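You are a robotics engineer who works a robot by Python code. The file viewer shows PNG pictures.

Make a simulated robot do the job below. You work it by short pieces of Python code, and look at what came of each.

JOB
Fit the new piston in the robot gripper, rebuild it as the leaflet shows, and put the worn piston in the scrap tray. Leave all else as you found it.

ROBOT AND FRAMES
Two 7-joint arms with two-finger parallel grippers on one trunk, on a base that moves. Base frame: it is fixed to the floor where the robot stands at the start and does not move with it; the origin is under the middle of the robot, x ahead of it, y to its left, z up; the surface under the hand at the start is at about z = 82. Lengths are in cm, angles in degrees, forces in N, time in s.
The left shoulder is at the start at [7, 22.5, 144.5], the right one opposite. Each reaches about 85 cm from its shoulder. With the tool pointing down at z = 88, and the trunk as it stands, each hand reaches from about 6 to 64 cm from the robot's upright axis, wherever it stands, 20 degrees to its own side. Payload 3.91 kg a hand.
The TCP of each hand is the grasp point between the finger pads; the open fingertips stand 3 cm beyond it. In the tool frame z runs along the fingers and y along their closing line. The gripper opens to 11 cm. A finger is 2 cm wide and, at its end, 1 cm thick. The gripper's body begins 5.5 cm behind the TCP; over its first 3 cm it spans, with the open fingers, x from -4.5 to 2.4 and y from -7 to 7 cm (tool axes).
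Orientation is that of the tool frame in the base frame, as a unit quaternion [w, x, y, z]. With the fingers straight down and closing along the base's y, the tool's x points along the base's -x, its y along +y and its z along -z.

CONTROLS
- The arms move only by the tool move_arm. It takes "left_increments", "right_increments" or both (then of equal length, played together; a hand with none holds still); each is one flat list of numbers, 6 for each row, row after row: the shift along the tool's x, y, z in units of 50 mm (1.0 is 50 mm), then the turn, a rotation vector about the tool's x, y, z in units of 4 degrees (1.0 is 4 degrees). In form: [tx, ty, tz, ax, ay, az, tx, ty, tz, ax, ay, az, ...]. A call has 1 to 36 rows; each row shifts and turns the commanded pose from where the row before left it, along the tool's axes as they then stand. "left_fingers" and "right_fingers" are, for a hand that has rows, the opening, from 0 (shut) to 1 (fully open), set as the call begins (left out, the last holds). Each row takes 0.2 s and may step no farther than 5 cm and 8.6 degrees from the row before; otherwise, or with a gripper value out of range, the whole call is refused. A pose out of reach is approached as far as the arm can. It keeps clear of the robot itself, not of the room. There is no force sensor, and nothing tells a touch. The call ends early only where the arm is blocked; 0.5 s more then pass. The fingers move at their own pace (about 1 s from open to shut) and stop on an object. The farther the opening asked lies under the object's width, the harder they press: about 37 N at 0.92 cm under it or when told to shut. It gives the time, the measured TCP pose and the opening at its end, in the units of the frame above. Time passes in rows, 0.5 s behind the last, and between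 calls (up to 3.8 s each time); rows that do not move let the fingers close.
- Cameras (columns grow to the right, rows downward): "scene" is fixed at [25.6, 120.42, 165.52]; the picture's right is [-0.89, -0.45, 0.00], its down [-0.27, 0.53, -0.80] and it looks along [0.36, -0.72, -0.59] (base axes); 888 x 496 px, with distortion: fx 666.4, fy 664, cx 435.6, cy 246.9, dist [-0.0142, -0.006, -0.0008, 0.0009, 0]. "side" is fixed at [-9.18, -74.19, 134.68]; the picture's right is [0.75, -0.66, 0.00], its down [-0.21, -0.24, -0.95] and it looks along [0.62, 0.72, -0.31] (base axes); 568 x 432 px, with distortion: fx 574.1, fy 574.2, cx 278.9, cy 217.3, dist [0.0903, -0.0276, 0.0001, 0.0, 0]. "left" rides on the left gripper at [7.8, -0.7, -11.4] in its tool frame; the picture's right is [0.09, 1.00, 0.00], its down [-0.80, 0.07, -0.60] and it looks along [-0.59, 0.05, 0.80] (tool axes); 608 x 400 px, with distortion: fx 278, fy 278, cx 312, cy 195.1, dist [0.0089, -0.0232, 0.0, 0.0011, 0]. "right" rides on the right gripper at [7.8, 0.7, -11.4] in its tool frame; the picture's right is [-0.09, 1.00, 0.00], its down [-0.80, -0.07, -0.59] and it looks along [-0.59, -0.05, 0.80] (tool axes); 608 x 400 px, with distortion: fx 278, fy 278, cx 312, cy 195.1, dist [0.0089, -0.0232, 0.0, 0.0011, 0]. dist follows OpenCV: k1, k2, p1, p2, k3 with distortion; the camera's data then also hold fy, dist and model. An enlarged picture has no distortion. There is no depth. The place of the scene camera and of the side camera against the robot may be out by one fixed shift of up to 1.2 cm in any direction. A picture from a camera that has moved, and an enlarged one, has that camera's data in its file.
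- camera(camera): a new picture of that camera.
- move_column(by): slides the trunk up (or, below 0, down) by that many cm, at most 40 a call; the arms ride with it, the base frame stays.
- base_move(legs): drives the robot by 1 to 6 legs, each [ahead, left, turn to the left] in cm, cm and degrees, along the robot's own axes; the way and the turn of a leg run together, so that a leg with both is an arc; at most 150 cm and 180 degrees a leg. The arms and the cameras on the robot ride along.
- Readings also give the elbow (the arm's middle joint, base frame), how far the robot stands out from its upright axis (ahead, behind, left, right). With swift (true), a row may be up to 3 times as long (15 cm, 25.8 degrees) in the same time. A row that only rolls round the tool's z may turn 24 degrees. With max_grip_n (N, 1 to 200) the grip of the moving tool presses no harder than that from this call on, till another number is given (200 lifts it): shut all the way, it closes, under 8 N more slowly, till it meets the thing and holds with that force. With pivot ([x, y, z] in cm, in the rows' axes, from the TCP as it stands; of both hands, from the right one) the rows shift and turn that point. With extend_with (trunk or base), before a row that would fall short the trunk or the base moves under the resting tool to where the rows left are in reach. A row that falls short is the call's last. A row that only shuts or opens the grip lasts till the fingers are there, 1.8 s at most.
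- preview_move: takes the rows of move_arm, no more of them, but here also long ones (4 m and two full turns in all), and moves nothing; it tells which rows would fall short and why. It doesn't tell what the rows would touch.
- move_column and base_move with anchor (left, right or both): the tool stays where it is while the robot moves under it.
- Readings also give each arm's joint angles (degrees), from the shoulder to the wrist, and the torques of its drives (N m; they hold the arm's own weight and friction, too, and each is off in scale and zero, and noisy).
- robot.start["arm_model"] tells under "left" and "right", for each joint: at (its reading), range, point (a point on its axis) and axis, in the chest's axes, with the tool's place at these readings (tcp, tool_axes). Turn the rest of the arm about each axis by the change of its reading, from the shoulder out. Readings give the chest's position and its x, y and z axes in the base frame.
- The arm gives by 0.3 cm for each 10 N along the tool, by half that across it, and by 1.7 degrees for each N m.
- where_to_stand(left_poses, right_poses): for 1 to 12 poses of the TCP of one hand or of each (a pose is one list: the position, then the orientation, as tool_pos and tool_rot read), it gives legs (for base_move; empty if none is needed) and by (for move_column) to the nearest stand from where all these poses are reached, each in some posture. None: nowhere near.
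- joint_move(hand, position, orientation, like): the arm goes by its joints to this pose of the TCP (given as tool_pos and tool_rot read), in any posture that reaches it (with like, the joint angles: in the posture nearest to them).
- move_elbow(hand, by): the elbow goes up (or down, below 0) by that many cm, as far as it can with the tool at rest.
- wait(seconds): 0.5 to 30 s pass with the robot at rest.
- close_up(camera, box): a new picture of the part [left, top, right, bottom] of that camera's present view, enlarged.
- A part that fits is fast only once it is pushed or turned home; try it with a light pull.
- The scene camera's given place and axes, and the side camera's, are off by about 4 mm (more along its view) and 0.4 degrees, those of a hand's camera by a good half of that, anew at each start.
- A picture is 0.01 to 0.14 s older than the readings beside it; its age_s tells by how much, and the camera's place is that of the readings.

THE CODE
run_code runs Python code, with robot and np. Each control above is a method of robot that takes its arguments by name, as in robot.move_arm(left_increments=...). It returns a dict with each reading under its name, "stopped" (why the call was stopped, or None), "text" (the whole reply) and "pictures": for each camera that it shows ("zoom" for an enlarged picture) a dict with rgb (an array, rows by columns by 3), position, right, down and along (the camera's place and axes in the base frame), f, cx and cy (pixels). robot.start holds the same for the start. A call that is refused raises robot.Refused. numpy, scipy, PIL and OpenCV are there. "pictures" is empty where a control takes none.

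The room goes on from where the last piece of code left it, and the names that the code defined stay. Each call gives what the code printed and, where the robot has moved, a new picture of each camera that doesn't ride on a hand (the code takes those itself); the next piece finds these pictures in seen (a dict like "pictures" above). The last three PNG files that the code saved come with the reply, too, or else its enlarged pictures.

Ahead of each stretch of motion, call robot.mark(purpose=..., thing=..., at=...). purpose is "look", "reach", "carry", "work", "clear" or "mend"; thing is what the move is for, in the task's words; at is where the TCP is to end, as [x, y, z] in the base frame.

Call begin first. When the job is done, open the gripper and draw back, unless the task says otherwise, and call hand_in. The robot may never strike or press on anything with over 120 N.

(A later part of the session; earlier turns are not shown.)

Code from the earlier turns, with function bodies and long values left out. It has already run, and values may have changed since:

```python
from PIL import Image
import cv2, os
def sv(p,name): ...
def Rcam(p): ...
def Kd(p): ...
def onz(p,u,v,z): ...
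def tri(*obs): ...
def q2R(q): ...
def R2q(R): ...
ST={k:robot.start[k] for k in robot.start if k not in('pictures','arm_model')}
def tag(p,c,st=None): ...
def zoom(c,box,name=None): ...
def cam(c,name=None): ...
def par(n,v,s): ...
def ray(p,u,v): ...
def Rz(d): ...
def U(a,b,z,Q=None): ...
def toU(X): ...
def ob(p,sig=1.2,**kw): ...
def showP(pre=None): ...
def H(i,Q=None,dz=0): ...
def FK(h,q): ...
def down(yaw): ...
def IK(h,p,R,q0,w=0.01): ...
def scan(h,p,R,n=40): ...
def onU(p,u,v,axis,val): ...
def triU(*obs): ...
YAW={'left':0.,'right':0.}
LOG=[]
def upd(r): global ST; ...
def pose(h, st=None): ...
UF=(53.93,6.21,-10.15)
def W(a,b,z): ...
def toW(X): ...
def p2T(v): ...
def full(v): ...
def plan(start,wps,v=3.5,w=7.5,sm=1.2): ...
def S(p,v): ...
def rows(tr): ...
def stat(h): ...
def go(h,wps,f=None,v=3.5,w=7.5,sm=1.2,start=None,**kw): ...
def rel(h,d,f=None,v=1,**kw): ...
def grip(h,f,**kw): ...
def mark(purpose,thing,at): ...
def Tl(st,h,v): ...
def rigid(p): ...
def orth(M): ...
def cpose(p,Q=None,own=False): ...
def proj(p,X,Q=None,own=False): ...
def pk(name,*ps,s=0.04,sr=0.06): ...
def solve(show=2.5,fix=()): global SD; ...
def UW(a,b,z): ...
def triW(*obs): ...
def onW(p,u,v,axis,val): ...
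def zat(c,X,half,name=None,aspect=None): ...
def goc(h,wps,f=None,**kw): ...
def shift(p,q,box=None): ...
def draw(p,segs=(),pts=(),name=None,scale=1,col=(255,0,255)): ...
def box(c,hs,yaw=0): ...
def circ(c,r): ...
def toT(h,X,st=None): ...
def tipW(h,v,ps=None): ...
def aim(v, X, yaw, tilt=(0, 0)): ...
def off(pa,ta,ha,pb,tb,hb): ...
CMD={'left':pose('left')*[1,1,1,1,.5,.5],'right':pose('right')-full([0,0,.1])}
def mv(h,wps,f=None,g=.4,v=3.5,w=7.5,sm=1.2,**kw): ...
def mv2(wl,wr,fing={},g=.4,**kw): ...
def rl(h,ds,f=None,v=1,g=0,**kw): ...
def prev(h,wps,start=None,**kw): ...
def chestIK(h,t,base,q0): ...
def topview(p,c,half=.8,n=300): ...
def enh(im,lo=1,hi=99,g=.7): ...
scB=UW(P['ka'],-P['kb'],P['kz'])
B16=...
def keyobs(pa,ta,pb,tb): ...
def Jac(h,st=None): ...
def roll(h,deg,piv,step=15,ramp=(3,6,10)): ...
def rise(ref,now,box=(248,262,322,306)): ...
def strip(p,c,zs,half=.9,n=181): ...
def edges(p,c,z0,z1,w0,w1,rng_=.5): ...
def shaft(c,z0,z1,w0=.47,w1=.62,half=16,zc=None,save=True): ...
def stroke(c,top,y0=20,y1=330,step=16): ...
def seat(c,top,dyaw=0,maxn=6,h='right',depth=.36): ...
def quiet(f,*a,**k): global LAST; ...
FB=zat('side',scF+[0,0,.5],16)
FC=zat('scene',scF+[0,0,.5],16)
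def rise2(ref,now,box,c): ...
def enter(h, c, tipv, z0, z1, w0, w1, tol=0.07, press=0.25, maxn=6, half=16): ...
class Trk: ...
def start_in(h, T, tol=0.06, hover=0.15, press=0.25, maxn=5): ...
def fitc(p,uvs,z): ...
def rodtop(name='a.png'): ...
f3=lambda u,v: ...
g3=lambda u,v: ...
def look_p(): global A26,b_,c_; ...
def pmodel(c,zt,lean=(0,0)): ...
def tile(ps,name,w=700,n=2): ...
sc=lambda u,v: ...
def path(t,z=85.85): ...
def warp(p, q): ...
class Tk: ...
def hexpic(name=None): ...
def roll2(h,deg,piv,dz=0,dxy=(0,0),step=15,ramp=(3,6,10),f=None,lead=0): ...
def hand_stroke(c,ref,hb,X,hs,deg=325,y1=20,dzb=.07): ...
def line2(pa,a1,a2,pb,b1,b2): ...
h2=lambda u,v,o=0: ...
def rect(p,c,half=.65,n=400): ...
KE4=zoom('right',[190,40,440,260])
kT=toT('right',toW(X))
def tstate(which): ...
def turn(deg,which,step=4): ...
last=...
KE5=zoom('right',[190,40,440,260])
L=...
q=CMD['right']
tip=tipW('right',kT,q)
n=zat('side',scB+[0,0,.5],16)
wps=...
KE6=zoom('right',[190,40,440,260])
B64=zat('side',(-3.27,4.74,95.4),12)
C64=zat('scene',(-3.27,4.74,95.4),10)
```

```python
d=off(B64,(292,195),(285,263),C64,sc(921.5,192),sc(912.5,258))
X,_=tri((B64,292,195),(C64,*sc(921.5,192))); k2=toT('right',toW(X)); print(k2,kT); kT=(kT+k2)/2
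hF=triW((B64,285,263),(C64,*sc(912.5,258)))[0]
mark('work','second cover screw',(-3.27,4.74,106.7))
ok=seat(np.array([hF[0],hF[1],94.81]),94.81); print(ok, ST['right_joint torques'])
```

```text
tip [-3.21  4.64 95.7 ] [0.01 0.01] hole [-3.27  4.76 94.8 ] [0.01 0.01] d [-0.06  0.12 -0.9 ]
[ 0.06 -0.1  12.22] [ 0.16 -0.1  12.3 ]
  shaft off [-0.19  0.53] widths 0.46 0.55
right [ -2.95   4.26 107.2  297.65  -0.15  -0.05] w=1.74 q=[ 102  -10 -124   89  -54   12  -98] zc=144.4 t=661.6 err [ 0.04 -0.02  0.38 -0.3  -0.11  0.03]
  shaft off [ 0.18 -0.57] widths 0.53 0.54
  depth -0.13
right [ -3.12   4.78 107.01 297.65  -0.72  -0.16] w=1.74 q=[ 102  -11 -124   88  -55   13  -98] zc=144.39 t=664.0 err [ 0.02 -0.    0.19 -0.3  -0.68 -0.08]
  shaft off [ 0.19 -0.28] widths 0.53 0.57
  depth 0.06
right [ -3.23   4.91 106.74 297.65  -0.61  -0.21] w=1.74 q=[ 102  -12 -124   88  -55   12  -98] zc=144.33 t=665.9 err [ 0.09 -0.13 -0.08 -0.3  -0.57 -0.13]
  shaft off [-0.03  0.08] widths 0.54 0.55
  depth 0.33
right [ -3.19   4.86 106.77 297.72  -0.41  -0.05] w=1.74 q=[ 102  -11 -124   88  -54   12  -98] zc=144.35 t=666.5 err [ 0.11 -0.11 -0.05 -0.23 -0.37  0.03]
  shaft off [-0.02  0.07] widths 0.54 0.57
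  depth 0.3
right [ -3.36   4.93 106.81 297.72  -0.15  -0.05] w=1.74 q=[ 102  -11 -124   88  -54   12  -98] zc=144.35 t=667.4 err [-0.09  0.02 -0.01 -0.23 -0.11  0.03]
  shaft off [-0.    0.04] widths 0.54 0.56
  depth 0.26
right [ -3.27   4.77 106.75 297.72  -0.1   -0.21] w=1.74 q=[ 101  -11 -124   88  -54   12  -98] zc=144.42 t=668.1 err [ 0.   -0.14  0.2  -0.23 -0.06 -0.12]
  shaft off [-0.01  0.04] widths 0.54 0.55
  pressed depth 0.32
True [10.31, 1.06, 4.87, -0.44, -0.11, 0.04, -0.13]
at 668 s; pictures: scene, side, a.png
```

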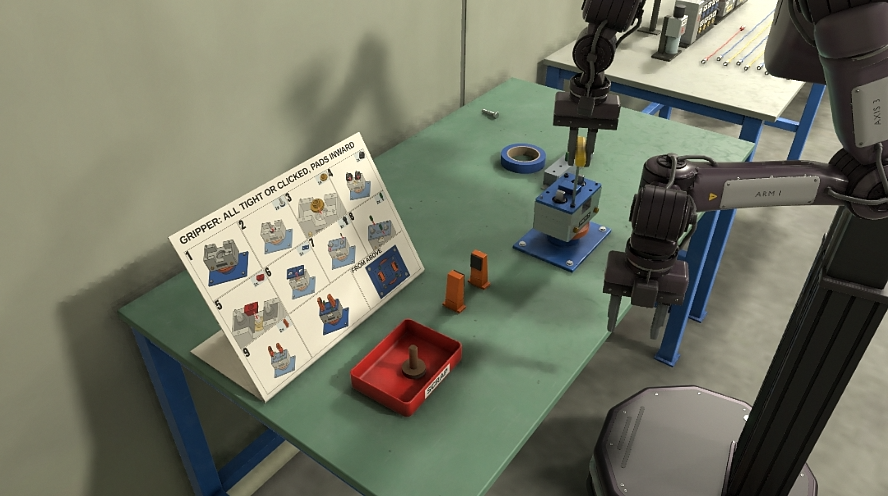

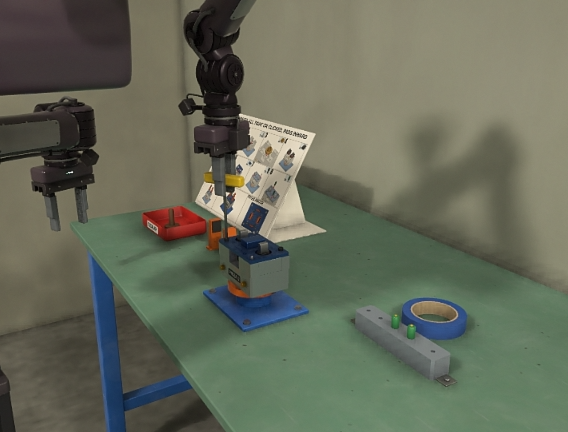

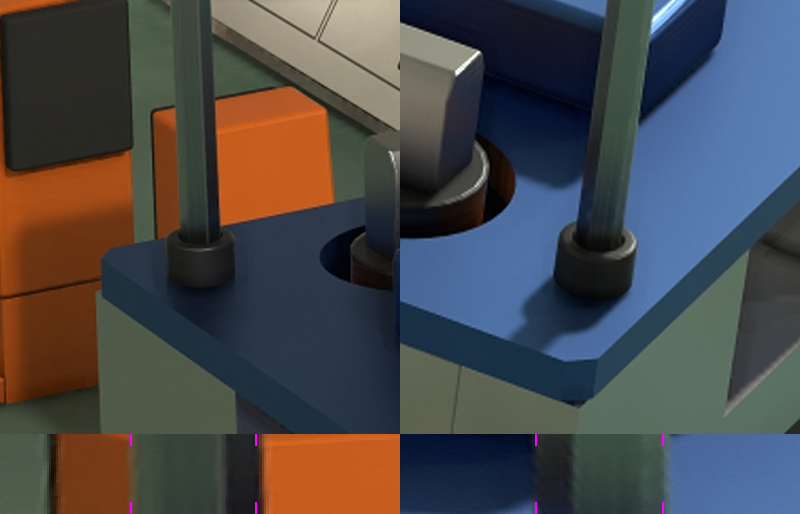

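```python
n=tstate('F')
quiet(roll2,'right',-200,kT,dz=-.1,step=15,ramp=(4,8)); n=tstate('F')
last=ST['right_joint torques'][6]
for i in range(8):
    tq=ST['right_joint torques'][6]+.13
    if tq>.72 or ST['right_grip_width']>1.82: break
    n,r=turn(-16 if tq<.3 else (-10 if tq<.5 else -6),'F')
    if r['stopped'] or ST['right_joint torques'][6]<last-.12: break
    last=ST['right_joint torques'][6]
KE5=zoom('right',[190,40,440,260]); tile([KE4,KE5],'a.png',w=608); Image.fromarray(np.hstack([warp(FB,n)['rgb'],n['rgb']])).save('b.png')
```

```text
yaw 298.0 err [ 0.   -0.14  0.2  -0.23 -0.06 -0.12] tau7 -0.13 w 1.74 rise (np.float64(0.048), np.float64(-0.2), 0.96)
yaw 98.0 err [ 0.26 -0.01  0.21 -0.23 -0.9  -0.23] tau7 -0.21 w 1.73 rise (np.float64(-0.005), np.float64(-0.2), 0.98)
yaw 82.0 err [ 0.22 -0.    0.2   0.06 -0.93 -0.26] tau7 -0.06 w 1.74 rise (np.float64(-0.007), np.float64(-0.1), 0.97)
yaw 66.0 err [ 0.19 -0.08  0.2  -0.11 -0.57 -0.25] tau7 -0.08 w 1.74 rise (np.float64(-0.012), np.float64(-0.2), 0.97)
yaw 50.0 err [ 0.2  -0.1   0.2   0.19 -0.51 -0.11] tau7 -0.01 w 1.74 rise (np.float64(-0.013), np.float64(-0.2), 0.97)
yaw 34.0 err [ 0.01 -0.09  0.14  0.57 -0.53 -0.03] tau7 0.23 w 1.74 rise (np.float64(-0.014), np.float64(-0.2), 0.97)
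yaw 24.0 err [ 0.02 -0.1   0.14  0.79 -0.47  0.16] tau7 0.27 w 1.74 rise (np.float64(-0.014), np.float64(-0.2), 0.97)
yaw 14.0 err [ 0.17  0.01  0.23  1.24 -0.54  0.07] tau7 0.47 w 1.74 rise (np.float64(-0.014), np.float64(-0.2), 0.97)
yaw 8.0 err [ 0.18 -0.03  0.23  2.08 -0.32  0.13] tau7 0.45 w 1.74 rise (np.float64(-0.015), np.float64(-0.2), 0.97)
yaw 2.0 err [ 0.17 -0.17  0.14  7.51 -0.36  0.36] tau7 0.5 w 1.74 rise (np.float64(-0.015), np.float64(-0.2), 0.97)
at 680 s; pictures: scene, side, a.png, b.png
```

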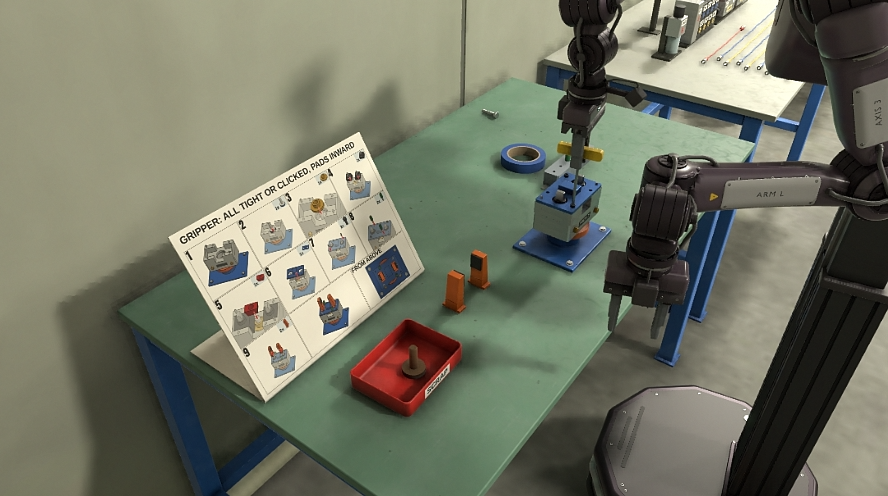

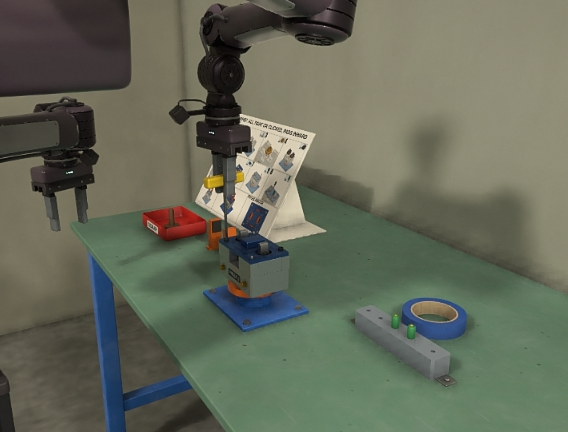

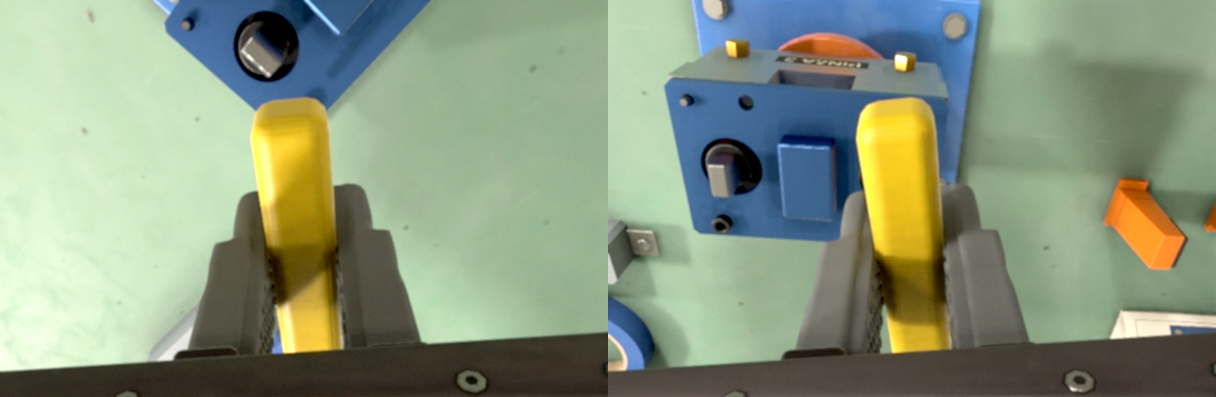

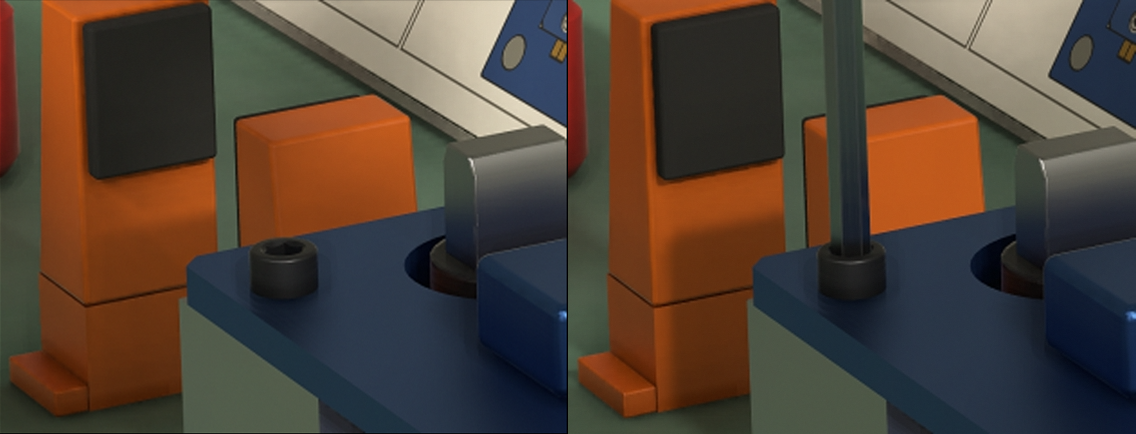

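```python
print(r['text']); print(CMD['right'],pose('right'))
print(robot.preview_move(right_increments=[0,0,0,0,0,0])['text'])
print(robot.preview_move(right_increments=[0,0,0,0,0,-1])['text'])
```

```text
t: 679.9
left_tool_pos: [32.7, 40.84, 96.92]
left_tool_rot: [0.002, 0.775, -0.632, 0.003]
left_grip_width: 5.24
left_joint angles: [-26.9, -9.7, 24.0, 119.5, 70.2, -93.3, 6.1]
left_joint torques: [0.39, 1.83, 0.88, 7.26, 0.22, -0.1, -0.09]
left_elbow: [7.65, 21.12, 116.88]
right_tool_pos: [51.71, 11.58, 106.59]
right_tool_rot: [-0.003, 0.006, 1.0, -0.003]
right_grip_width: 1.74
right_joint angles: [74.9, -2.6, -93.9, 79.3, -84.3, -14.1, 172.2]
right_joint torques: [8.66, -1.7, 5.59, 1.84, 1.45, -0.22, 0.5]
right_elbow: [47.93, -16.41, 136.28]
right joints allow a turn about the tool's z of: [0.0, -290.0]
trunk travel left (down, up): [-93.9, 0.1]
robot x, y, heading: [12.31, 2.72, -0.5]
stands out: [46.5, 26.5, 42.8, 28.2]
chest position: [12.52, 2.96, 144.27]
chest axes: [[1.0, -0.0033, -0.0015], [0.0033, 1.0, -0.0001], [0.0015, 0.0001, 1.0]]
[ -3.31   5.06 106.45   1.95  -0.04  -0.08] [ -3.13   4.89 106.59   9.46  -0.4    0.28]
every row is in reach
every row is in reach
at 680 s; pictures: scene, side
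```

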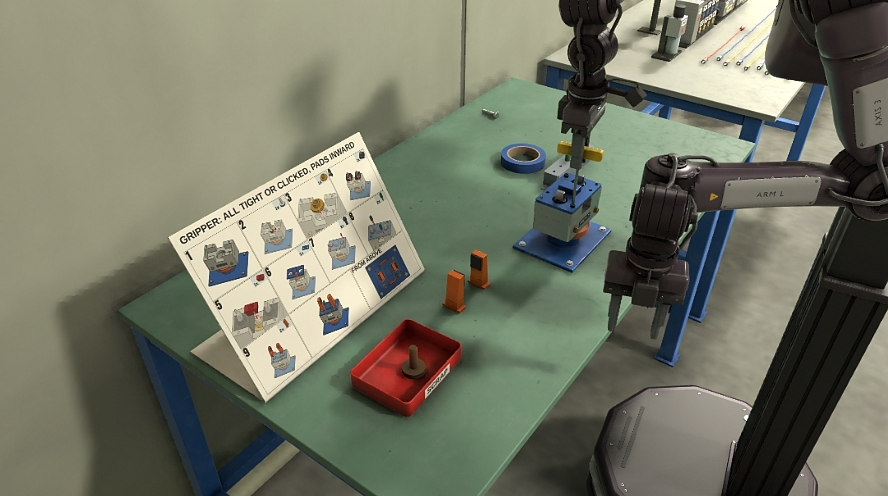

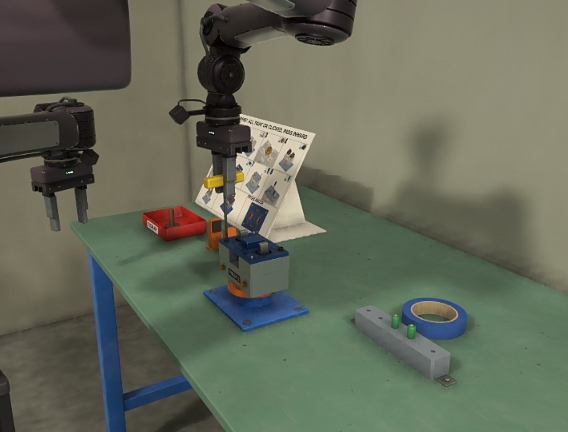

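```python
for a in (.25,.5,1,1.5,2): print(a*4,robot.preview_move(right_increments=[0,0,0,0,0,a])['text'][:170])
```

```text
1.0 every row is in reach
2.0 every row is in reach
4 right hand would fall short: row 1 (row 1: joint 5, 7 at its end (1 is at the shoulder); short by 0.1 cm and 4.0 degrees; the last pose is in reach with the trunk moved b
6.0 right hand would fall short: row 1 (row 1: joint 5, 7 at its end (1 is at the shoulder); short by 0.1 cm and 5.0 degrees; the last pose is in reach with the trunk moved b
8 right hand would fall short: row 1 (row 1: joint 5, 7 at its end (1 is at the shoulder); short by 0.1 cm and 8.0 degrees; the last pose is in reach with the trunk moved b
at 680 s; pictures: scene, side
```

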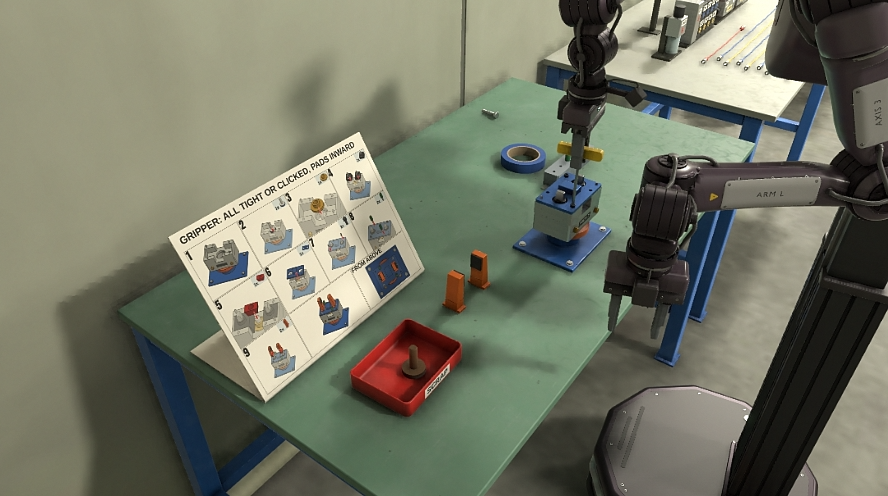

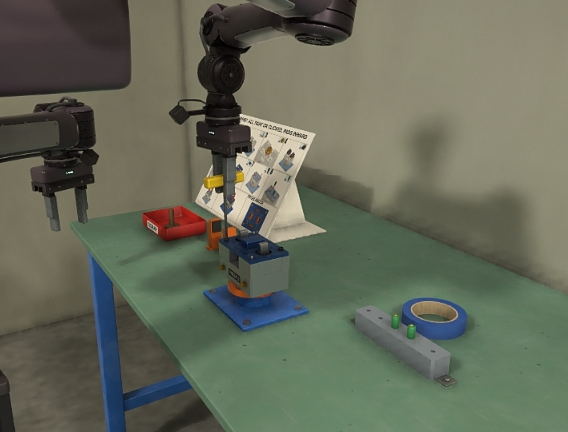

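```python
CMD['right'][3]=8.5; YAW['right']=8.5+UF[2]
q=CMD['right']; tip=tipW('right',kT,q)
r=mv('right',[S(aim(kT,tip+[0,0,.2],q[3]+5.5,q[4:]),.2),S(aim(kT,tip+[0,0,1.05],q[3]+5.5,q[4:]),.6)],w=4,sm=1,g=0)
r=roll2('right',75-CMD['right'][3],kT,step=16,ramp=(6,12))
B65=zat('side',(-3.27,4.74,95.4),12); C65=zat('scene',(-3.27,4.74,95.4),10)
Image.fromarray(np.hstack([B65['rgb'][:434],C65['rgb'][32:466,94:794]])).save('c.png')
def rect2(p,c,half=.6,n=300):
    s=np.linspace(-half,half,n); u0=proj(p,W(*c)); ua=(proj(p,W(c[0]+.1,c[1],c[2]))-u0)*10; ub=(proj(p,W(c[0],c[1]+.1,c[2]))-u0)*10
    A,Bb=np.meshgrid(s,-s); m=u0+A[...,None]*ua+Bb[...,None]*ub
    im=cv2.remap(p['rgb'],m[...,0].astype(np.float32),m[...,1].astype(np.float32),cv2.INTER_CUBIC).astype(float)
    return (np.clip(im/70,0,1)**.7*255).astype(np.uint8)
Image.fromarray(np.hstack([rect2(C64,(hF[0],hF[1],94.8)),rect2(C65,(hF[0],hF[1],94.75)),rect2(FC,(hF[0],hF[1],94.76))])).save('a.png')
```

```text
right [ -2.96   5.14 107.14  13.59   0.06   0.25] w=1.74 q=[ 80  -3 -99  82 -80  -8 171] zc=144.38 t=681.1 err [ 0.36  0.07 -0.36 -0.41  0.11  0.33]
right [ -3.33   5.23 107.39  74.57  -0.08   0.08] w=1.74 q=[  93   -7 -114   86  -66    5  118] zc=144.34 t=682.6 err [ 0.13  0.15 -0.11 -0.43 -0.04  0.17] tau [11.64, 0.5, 5.88, -0.6, -0.17, -0.12, -0.06] tip [-3.29  5.09 95.13]
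at 683 s; pictures: scene, side, c.png, a.png
```

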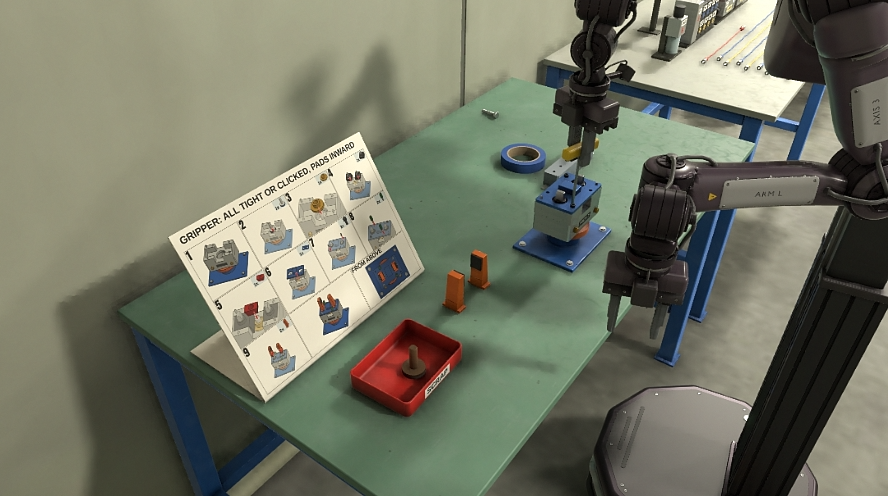

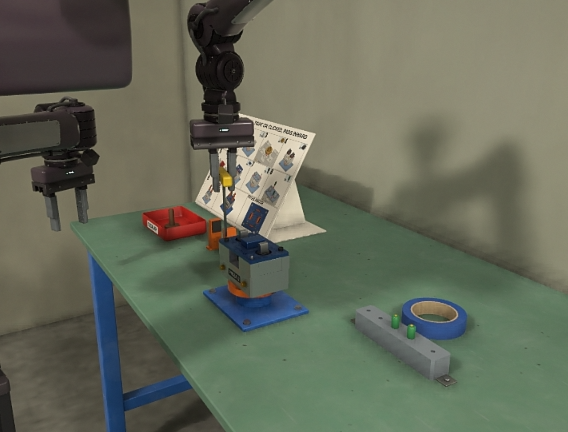

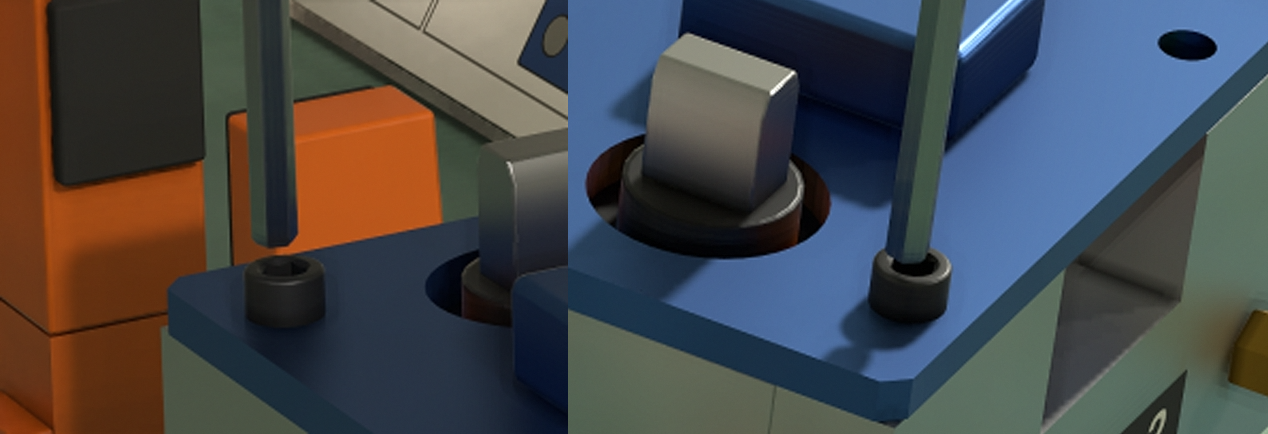

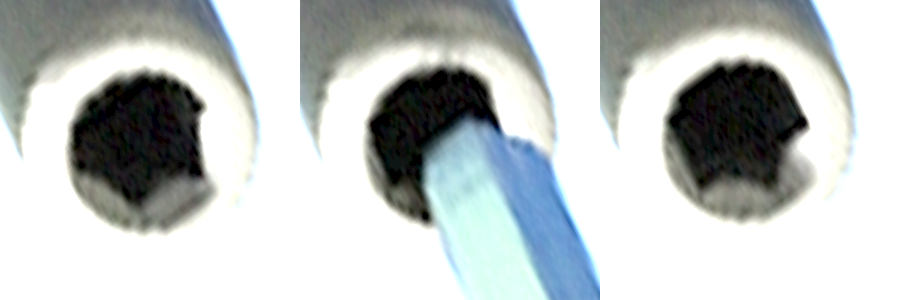

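```python
d=off(B65,(275,240),(285,268),C65,sc(907.5,252),sc(912,263))
r=rl('right',[S((d[0]*1.0,d[1]*1.0,-.08),.15),S((d[0]*1.0,d[1]*1.0,d[2]-.3),.2)],sm=1)
print(tipW('right',kT), ST['right_joint torques'])
dd=shaft(np.array([hF[0],hF[1],94.76]),95.1,95.8,zc=95.1)
```

```text
tip [-3.29  4.99 95.02] [0.01 0.01] hole [-3.27  4.76 94.73] [0.01 0.01] d [ 0.02 -0.23 -0.29]
right [ -3.22   4.88 106.7   74.42  -0.22   0.42] w=1.74 q=[  92   -6 -114   85  -66    4  117] zc=144.35 t=684.2 err [ 0.23  0.03 -0.21 -0.58 -0.18  0.5 ]
[-3.24  4.7  94.44] [11.95, 0.16, 5.22, -0.95, -0.03, -0.18, -0.2]
  shaft off [-0.18  0.43] widths 0.52 0.52
at 684 s; pictures: scene, side, a.png
```

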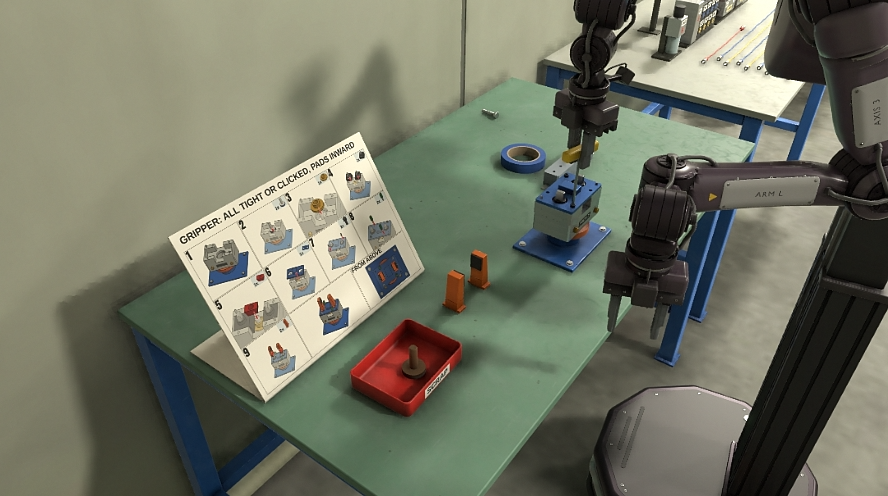

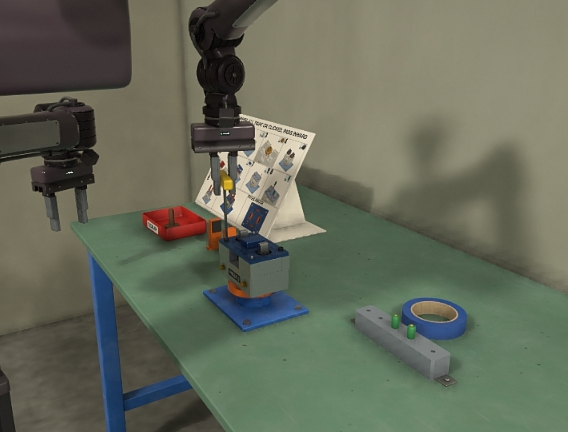

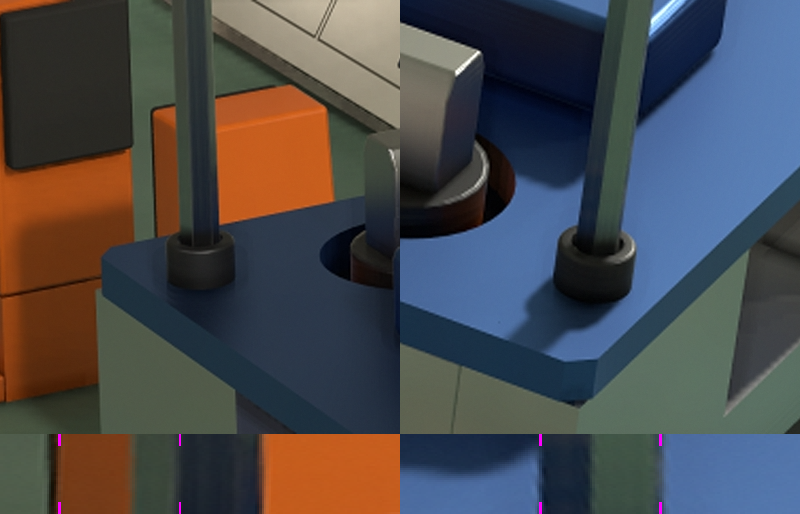

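```python
r=rl('right',[S((-.05,0,-.42),.2)],sm=1); print(tipW('right',kT))
for dg in (-8,-4,-4,-3,-3):
    n,r=turn(dg,'F',step=3); tq=ST['right_joint torques'][6]+.13
    if r['stopped'] or tq>.76 or ST['right_grip_width']>1.82: break
KE5=zoom('right',[190,40,440,260]); tile([KE4,KE5],'a.png',w=608); Image.fromarray(np.hstack([warp(FB,n)['rgb'],n['rgb']])).save('b.png')
```

```text
right [ -3.24   4.88 106.69  74.57   0.01   0.16] w=1.74 q=[  92   -6 -114   85  -66    4  117] zc=144.41 t=685.1 err [ 0.26  0.02  0.2  -0.43  0.05  0.24]
[-3.21  4.74 94.43]
yaw 67.0 err [ 0.28 -0.03  0.2   0.89  0.22  0.23] tau7 0.51 w 1.74 rise (np.float64(-0.015), np.float64(-0.1), 0.97)
yaw 63.0 err [ 0.28 -0.01  0.2   1.    0.04  0.08] tau7 0.62 w 1.74 rise (np.float64(-0.014), np.float64(-0.2), 0.97)
yaw 59.0 err [ 0.29 -0.02  0.2   1.2   0.2   0.05] tau7 0.69 w 1.75 rise (np.float64(-0.015), np.float64(-0.2), 0.97)
at 687 s; pictures: scene, side, a.png, b.png
```

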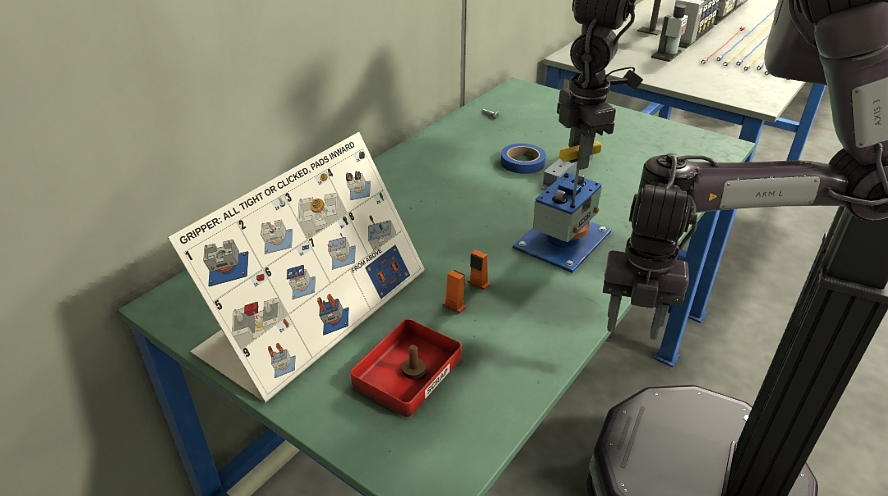

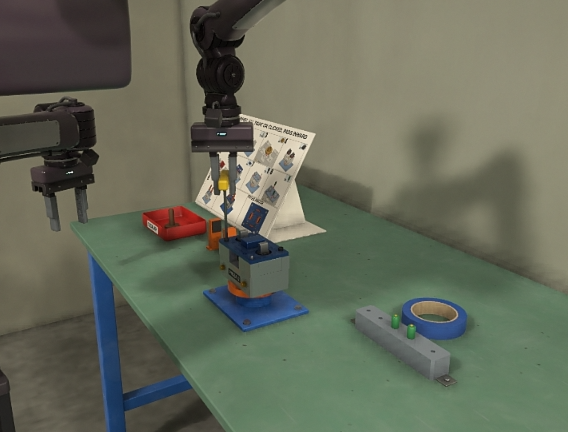

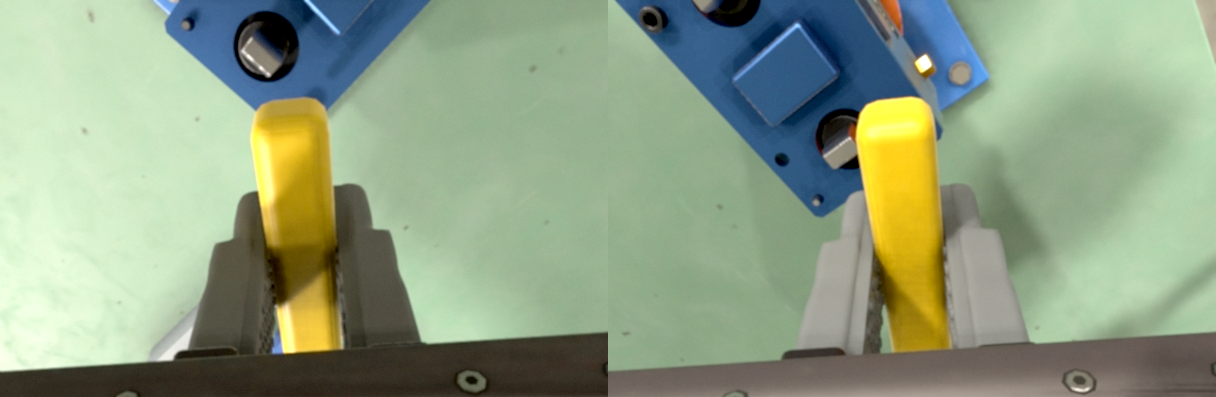

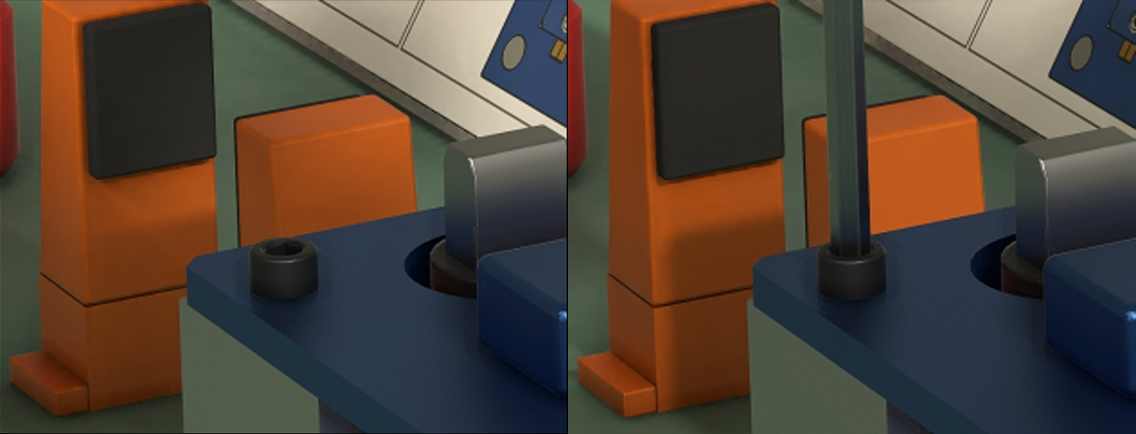

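```python
for s in LOG:
    if 78<s['t']<100 or 163<s['t']<180: print(s['t'],s['right_joint angles'][6],s['right_joint torques'][6],s['right_tool_pos'][2],s['right_grip_width'])
```

```text
78.9 149.8 -0.14 107.81 1.71
80.8 149.7 -0.06 107.28 1.71
81.9 149.7 -0.16 107.07 1.71
83.1 149.3 -0.14 106.87 1.71
84.8 149.3 -0.15 106.88 1.71
85.9 148.7 -0.13 106.56 1.71
88.3 93.1 -0.08 106.54 1.71
92.5 -140.0 -0.12 106.59 1.72
93.5 -139.5 -0.17 107.27 1.72
97.3 147.9 -0.23 107.25 1.72
98.3 155.8 -0.01 106.93 1.72
98.9 155.5 -0.15 106.88 1.72
99.7 155.3 -0.21 106.73 1.72
163.9 -139.4 -0.03 107.1 1.71
165.6 -138.4 -0.19 109.32 1.72
170.0 21.4 -0.16 109.45 1.72
174.1 161.0 -0.16 107.67 1.72
175.4 160.7 -0.14 106.9 1.72
176.3 160.6 -0.19 106.62 1.72
at 687 s; pictures: none, as the robot has not moved
```

```python
mark('carry','hex key',(12.94,-34.55,94.35))
q=CMD['right']; tip=tipW('right',kT,q)
r=mv('right',[S(aim(kT,tip+[0,0,.3],q[3]+5,q[4:]),.25),S(aim(kT,tip+[0,0,1.3],q[3]+5,q[4:]),.6)],w=4,sm=1,g=0)
wps=[S(aim(kT,(-3.1,4.4,97.6),62),1.4),aim(kT,(5,-12,97.6),35),aim(kT,(12.5,-33.5,92),2),aim(kT,(12.94,-34.55,89),0),S(aim(kT,(12.94,-34.55,86.2),0),1.3)]
print(prev('right',wps,v=2.8,w=7.5,sm=1.7))
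r=mv('right',wps,v=2.8,w=7.5,sm=1.7)
KE7=zoom('right',[190,40,440,260])
B66=zat('side',(12.94,-34.55,86),12); C66=zat('scene',(12.94,-34.55,86),9)
Image.fromarray(np.hstack([B66['rgb'][:434],C66['rgb'][32:466,94:794]])).save('c.png'); tile([KE4,KE7],'a.png',w=608)
n=zat('side',(0,0,94.6),30); m=zat('scene',(0,0,94.6),25); Image.fromarray(np.hstack([n['rgb'][:434],m['rgb'][32:466,94:794]])).save('b.png'); UB2,UC2=n,m
```

```text
right [ -3.04   4.97 107.43  63.79   0.3    0.37] w=1.73 q=[  91   -5 -111   86  -69    3  127] zc=144.39 t=688.6 err [ 0.43  0.11 -0.36 -0.21  0.34  0.45]
every row is in reach
right [ 12.95 -34.47  97.93  -0.52   0.23   0.02] w=1.73 q=[  83   50 -119   82  -55    0  134] zc=144.44 t=694.1 err [-0.1  -0.02 -0.53 -0.52  0.23  0.02]
at 694 s; pictures: scene, side, c.png, a.png, b.png
```

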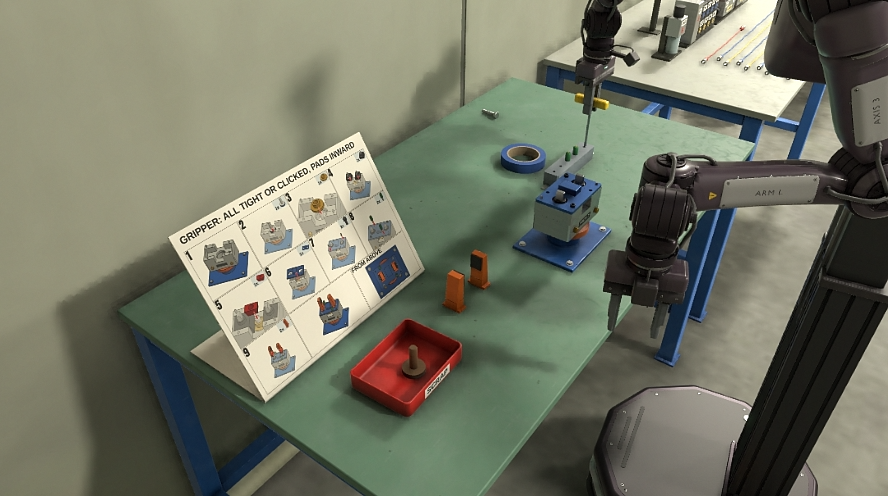

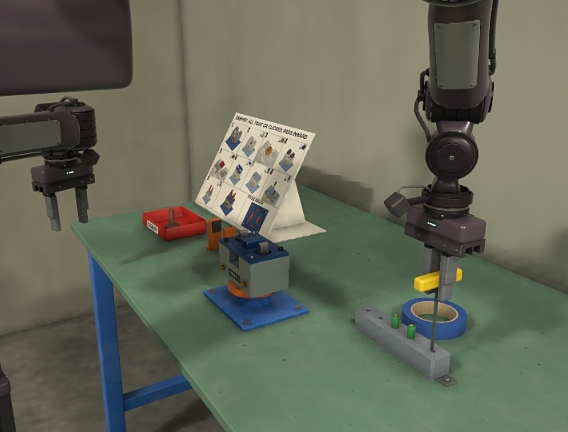

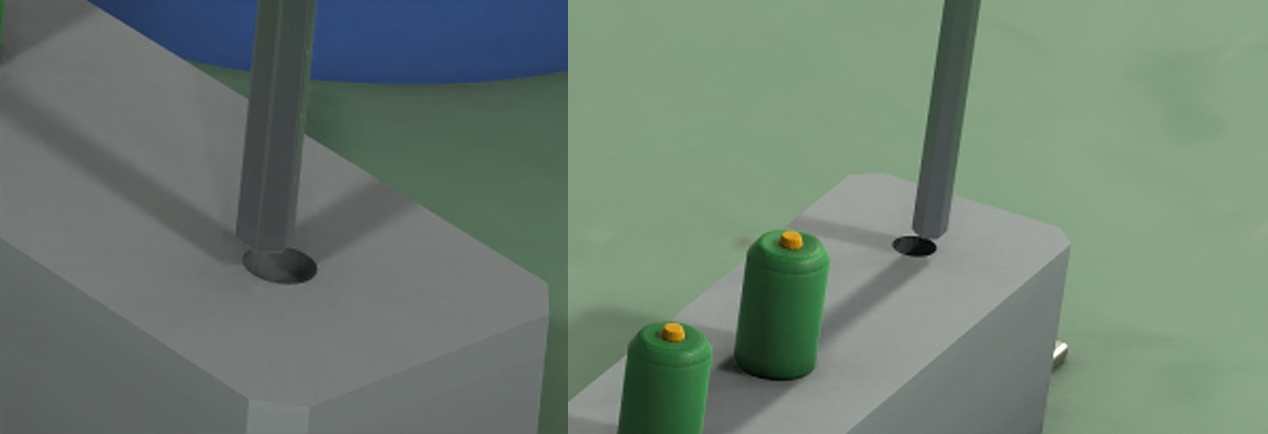

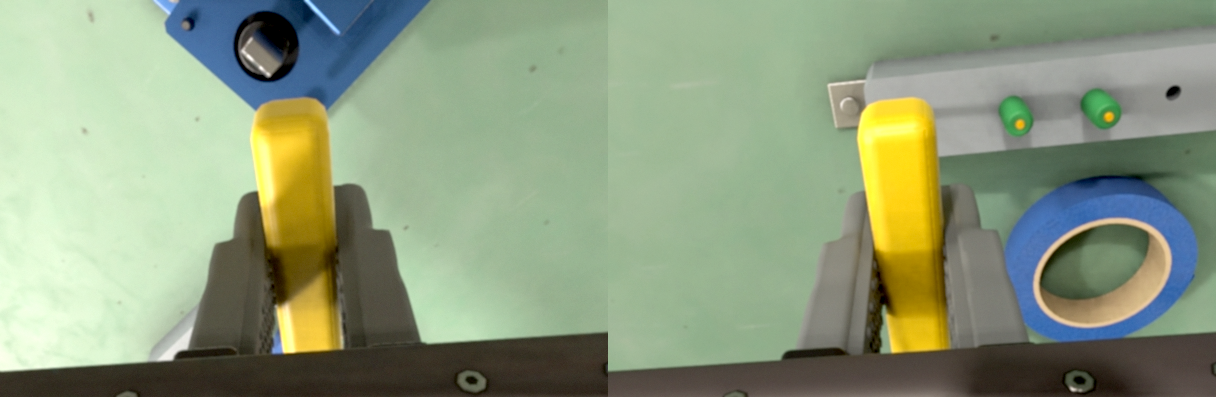

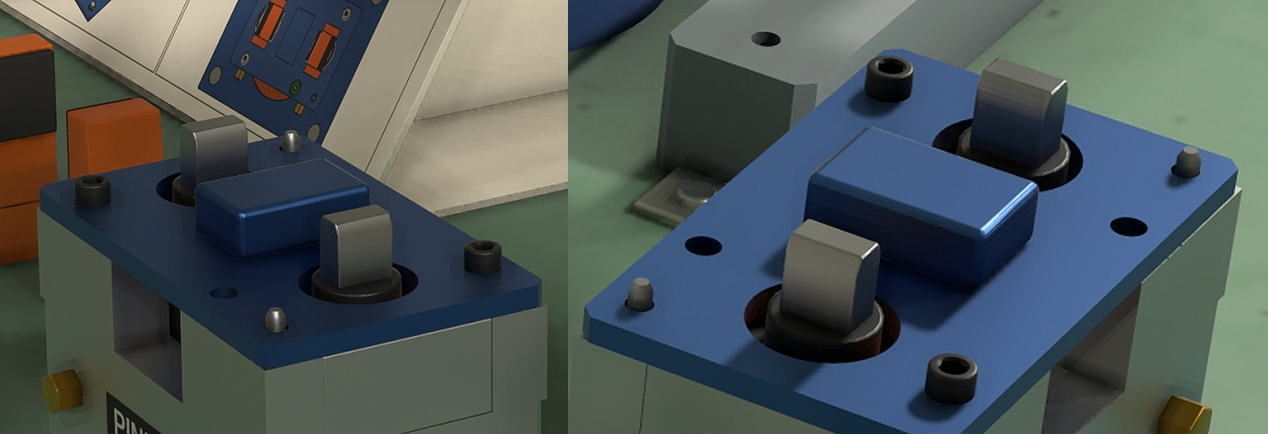

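```python
d=off(B66,(266,241),(280,265),C66,sc(930,231),sc(914,246))
r=rl('right',[S((d[0]*1.1,d[1]*1.1,0),.15),S((d[0]*1.1,d[1]*1.1,d[2]-.3),.25)],sm=1); print(ST['right_joint torques'],tipW('right',kT))
dd=shaft(np.array([12.94,-34.55,85.46]),85.9,86.8,zc=86)
```

```text
tip [ 12.7  -34.57  85.81] [0. 0.] hole [ 12.94 -34.56  85.46] [0. 0.] d [ 0.23  0.   -0.35]
right [ 13.14 -34.59  97.49  -0.52   0.34   0.03] w=1.73 q=[  82   49 -119   81  -54    0  134] zc=144.44 t=695.4 err [-0.13 -0.13 -0.11 -0.31  0.25  0.02]
[11.51, 0.48, 4.75, -0.61, -0.17, -0.16, -0.07] [ 13.02 -34.61  85.23]
  shaft off [-0.02 -0.07] widths 0.54 0.55
at 695 s; pictures: scene, side, a.png
```

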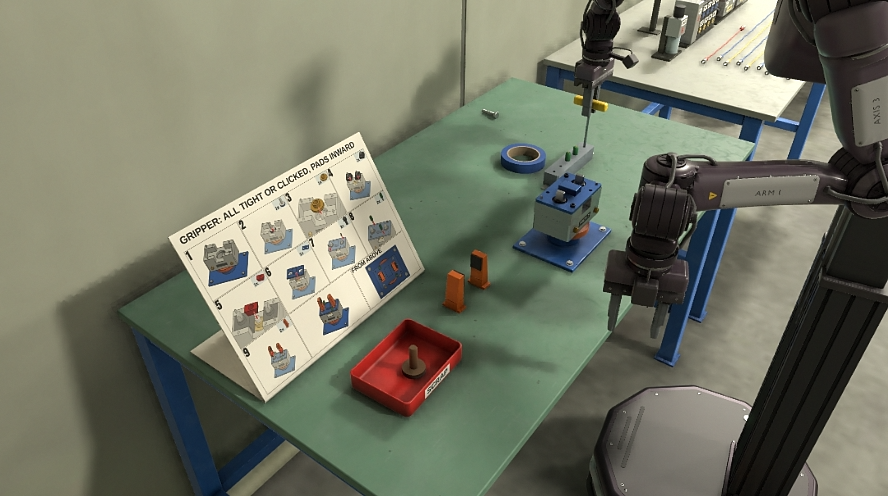

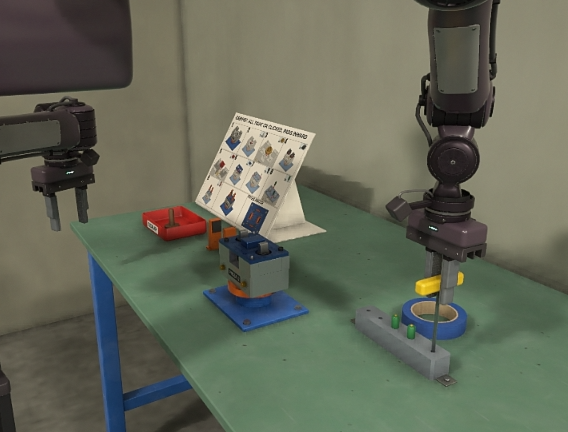

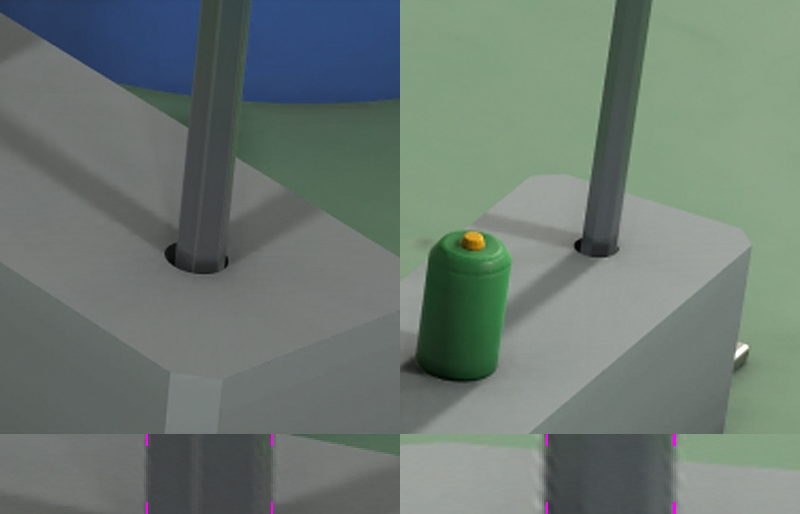

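```python
r=rl('right',[S((0,.06,-2.7),.9),S((0,.06,-3.15),.3)],sm=1); print(ST['right_joint torques'],tipW('right',kT))
assert abs(pose('right')[2]-CMD['right'][2])<.45
mark('clear','hex key',(12.95,-34.5,99.6))
grip('right',3.4)
mark('reach','first green sensor',(12.95,-29.65,88.9))
r=mv('right',[S((13.05,-34.55,99.4,0,0,0),2),(13,-32.5,100,50,0,0),(12.95,-29.65,98.5,88,0,0),(12.95,-29.65,92,90,0,0)],v=2.6,w=8,sm=1.3)
E31=zoom('right',[250,100,380,200],'a.png')
B67=zat('side',(12.95,-29.65,88),24); C67=zat('scene',(12.95,-29.65,88),16)
Image.fromarray(np.hstack([B67['rgb'][:434],C67['rgb'][32:466,94:794]])).save('c.png')
```

```text
right [ 13.22 -34.53  94.25  -0.63   0.09   0.35] w=1.73 q=[  78   45 -121   75  -50    2  134] zc=144.48 t=696.8 err [-0.04 -0.14 -0.2  -0.43 -0.01  0.34]
[12.1, 1.02, 4.89, 0.05, 0.0, -0.05, -0.17] [ 13.04 -34.61  81.99]
right [ 13.26 -34.42  94.13  -0.63   0.08   0.47] w=3.44 q=[  78   45 -121   75  -50    2  134] zc=144.33 t=697.5
right [ 13.02 -29.7   91.75  89.6    0.12   0.5 ] w=3.44 q=[  78   36 -125   72  -47    3   50] zc=144.42 t=701.9 err [ 0.07 -0.05 -0.25 -0.4   0.12  0.5 ]
at 702 s; pictures: scene, side, a.png, c.png
```

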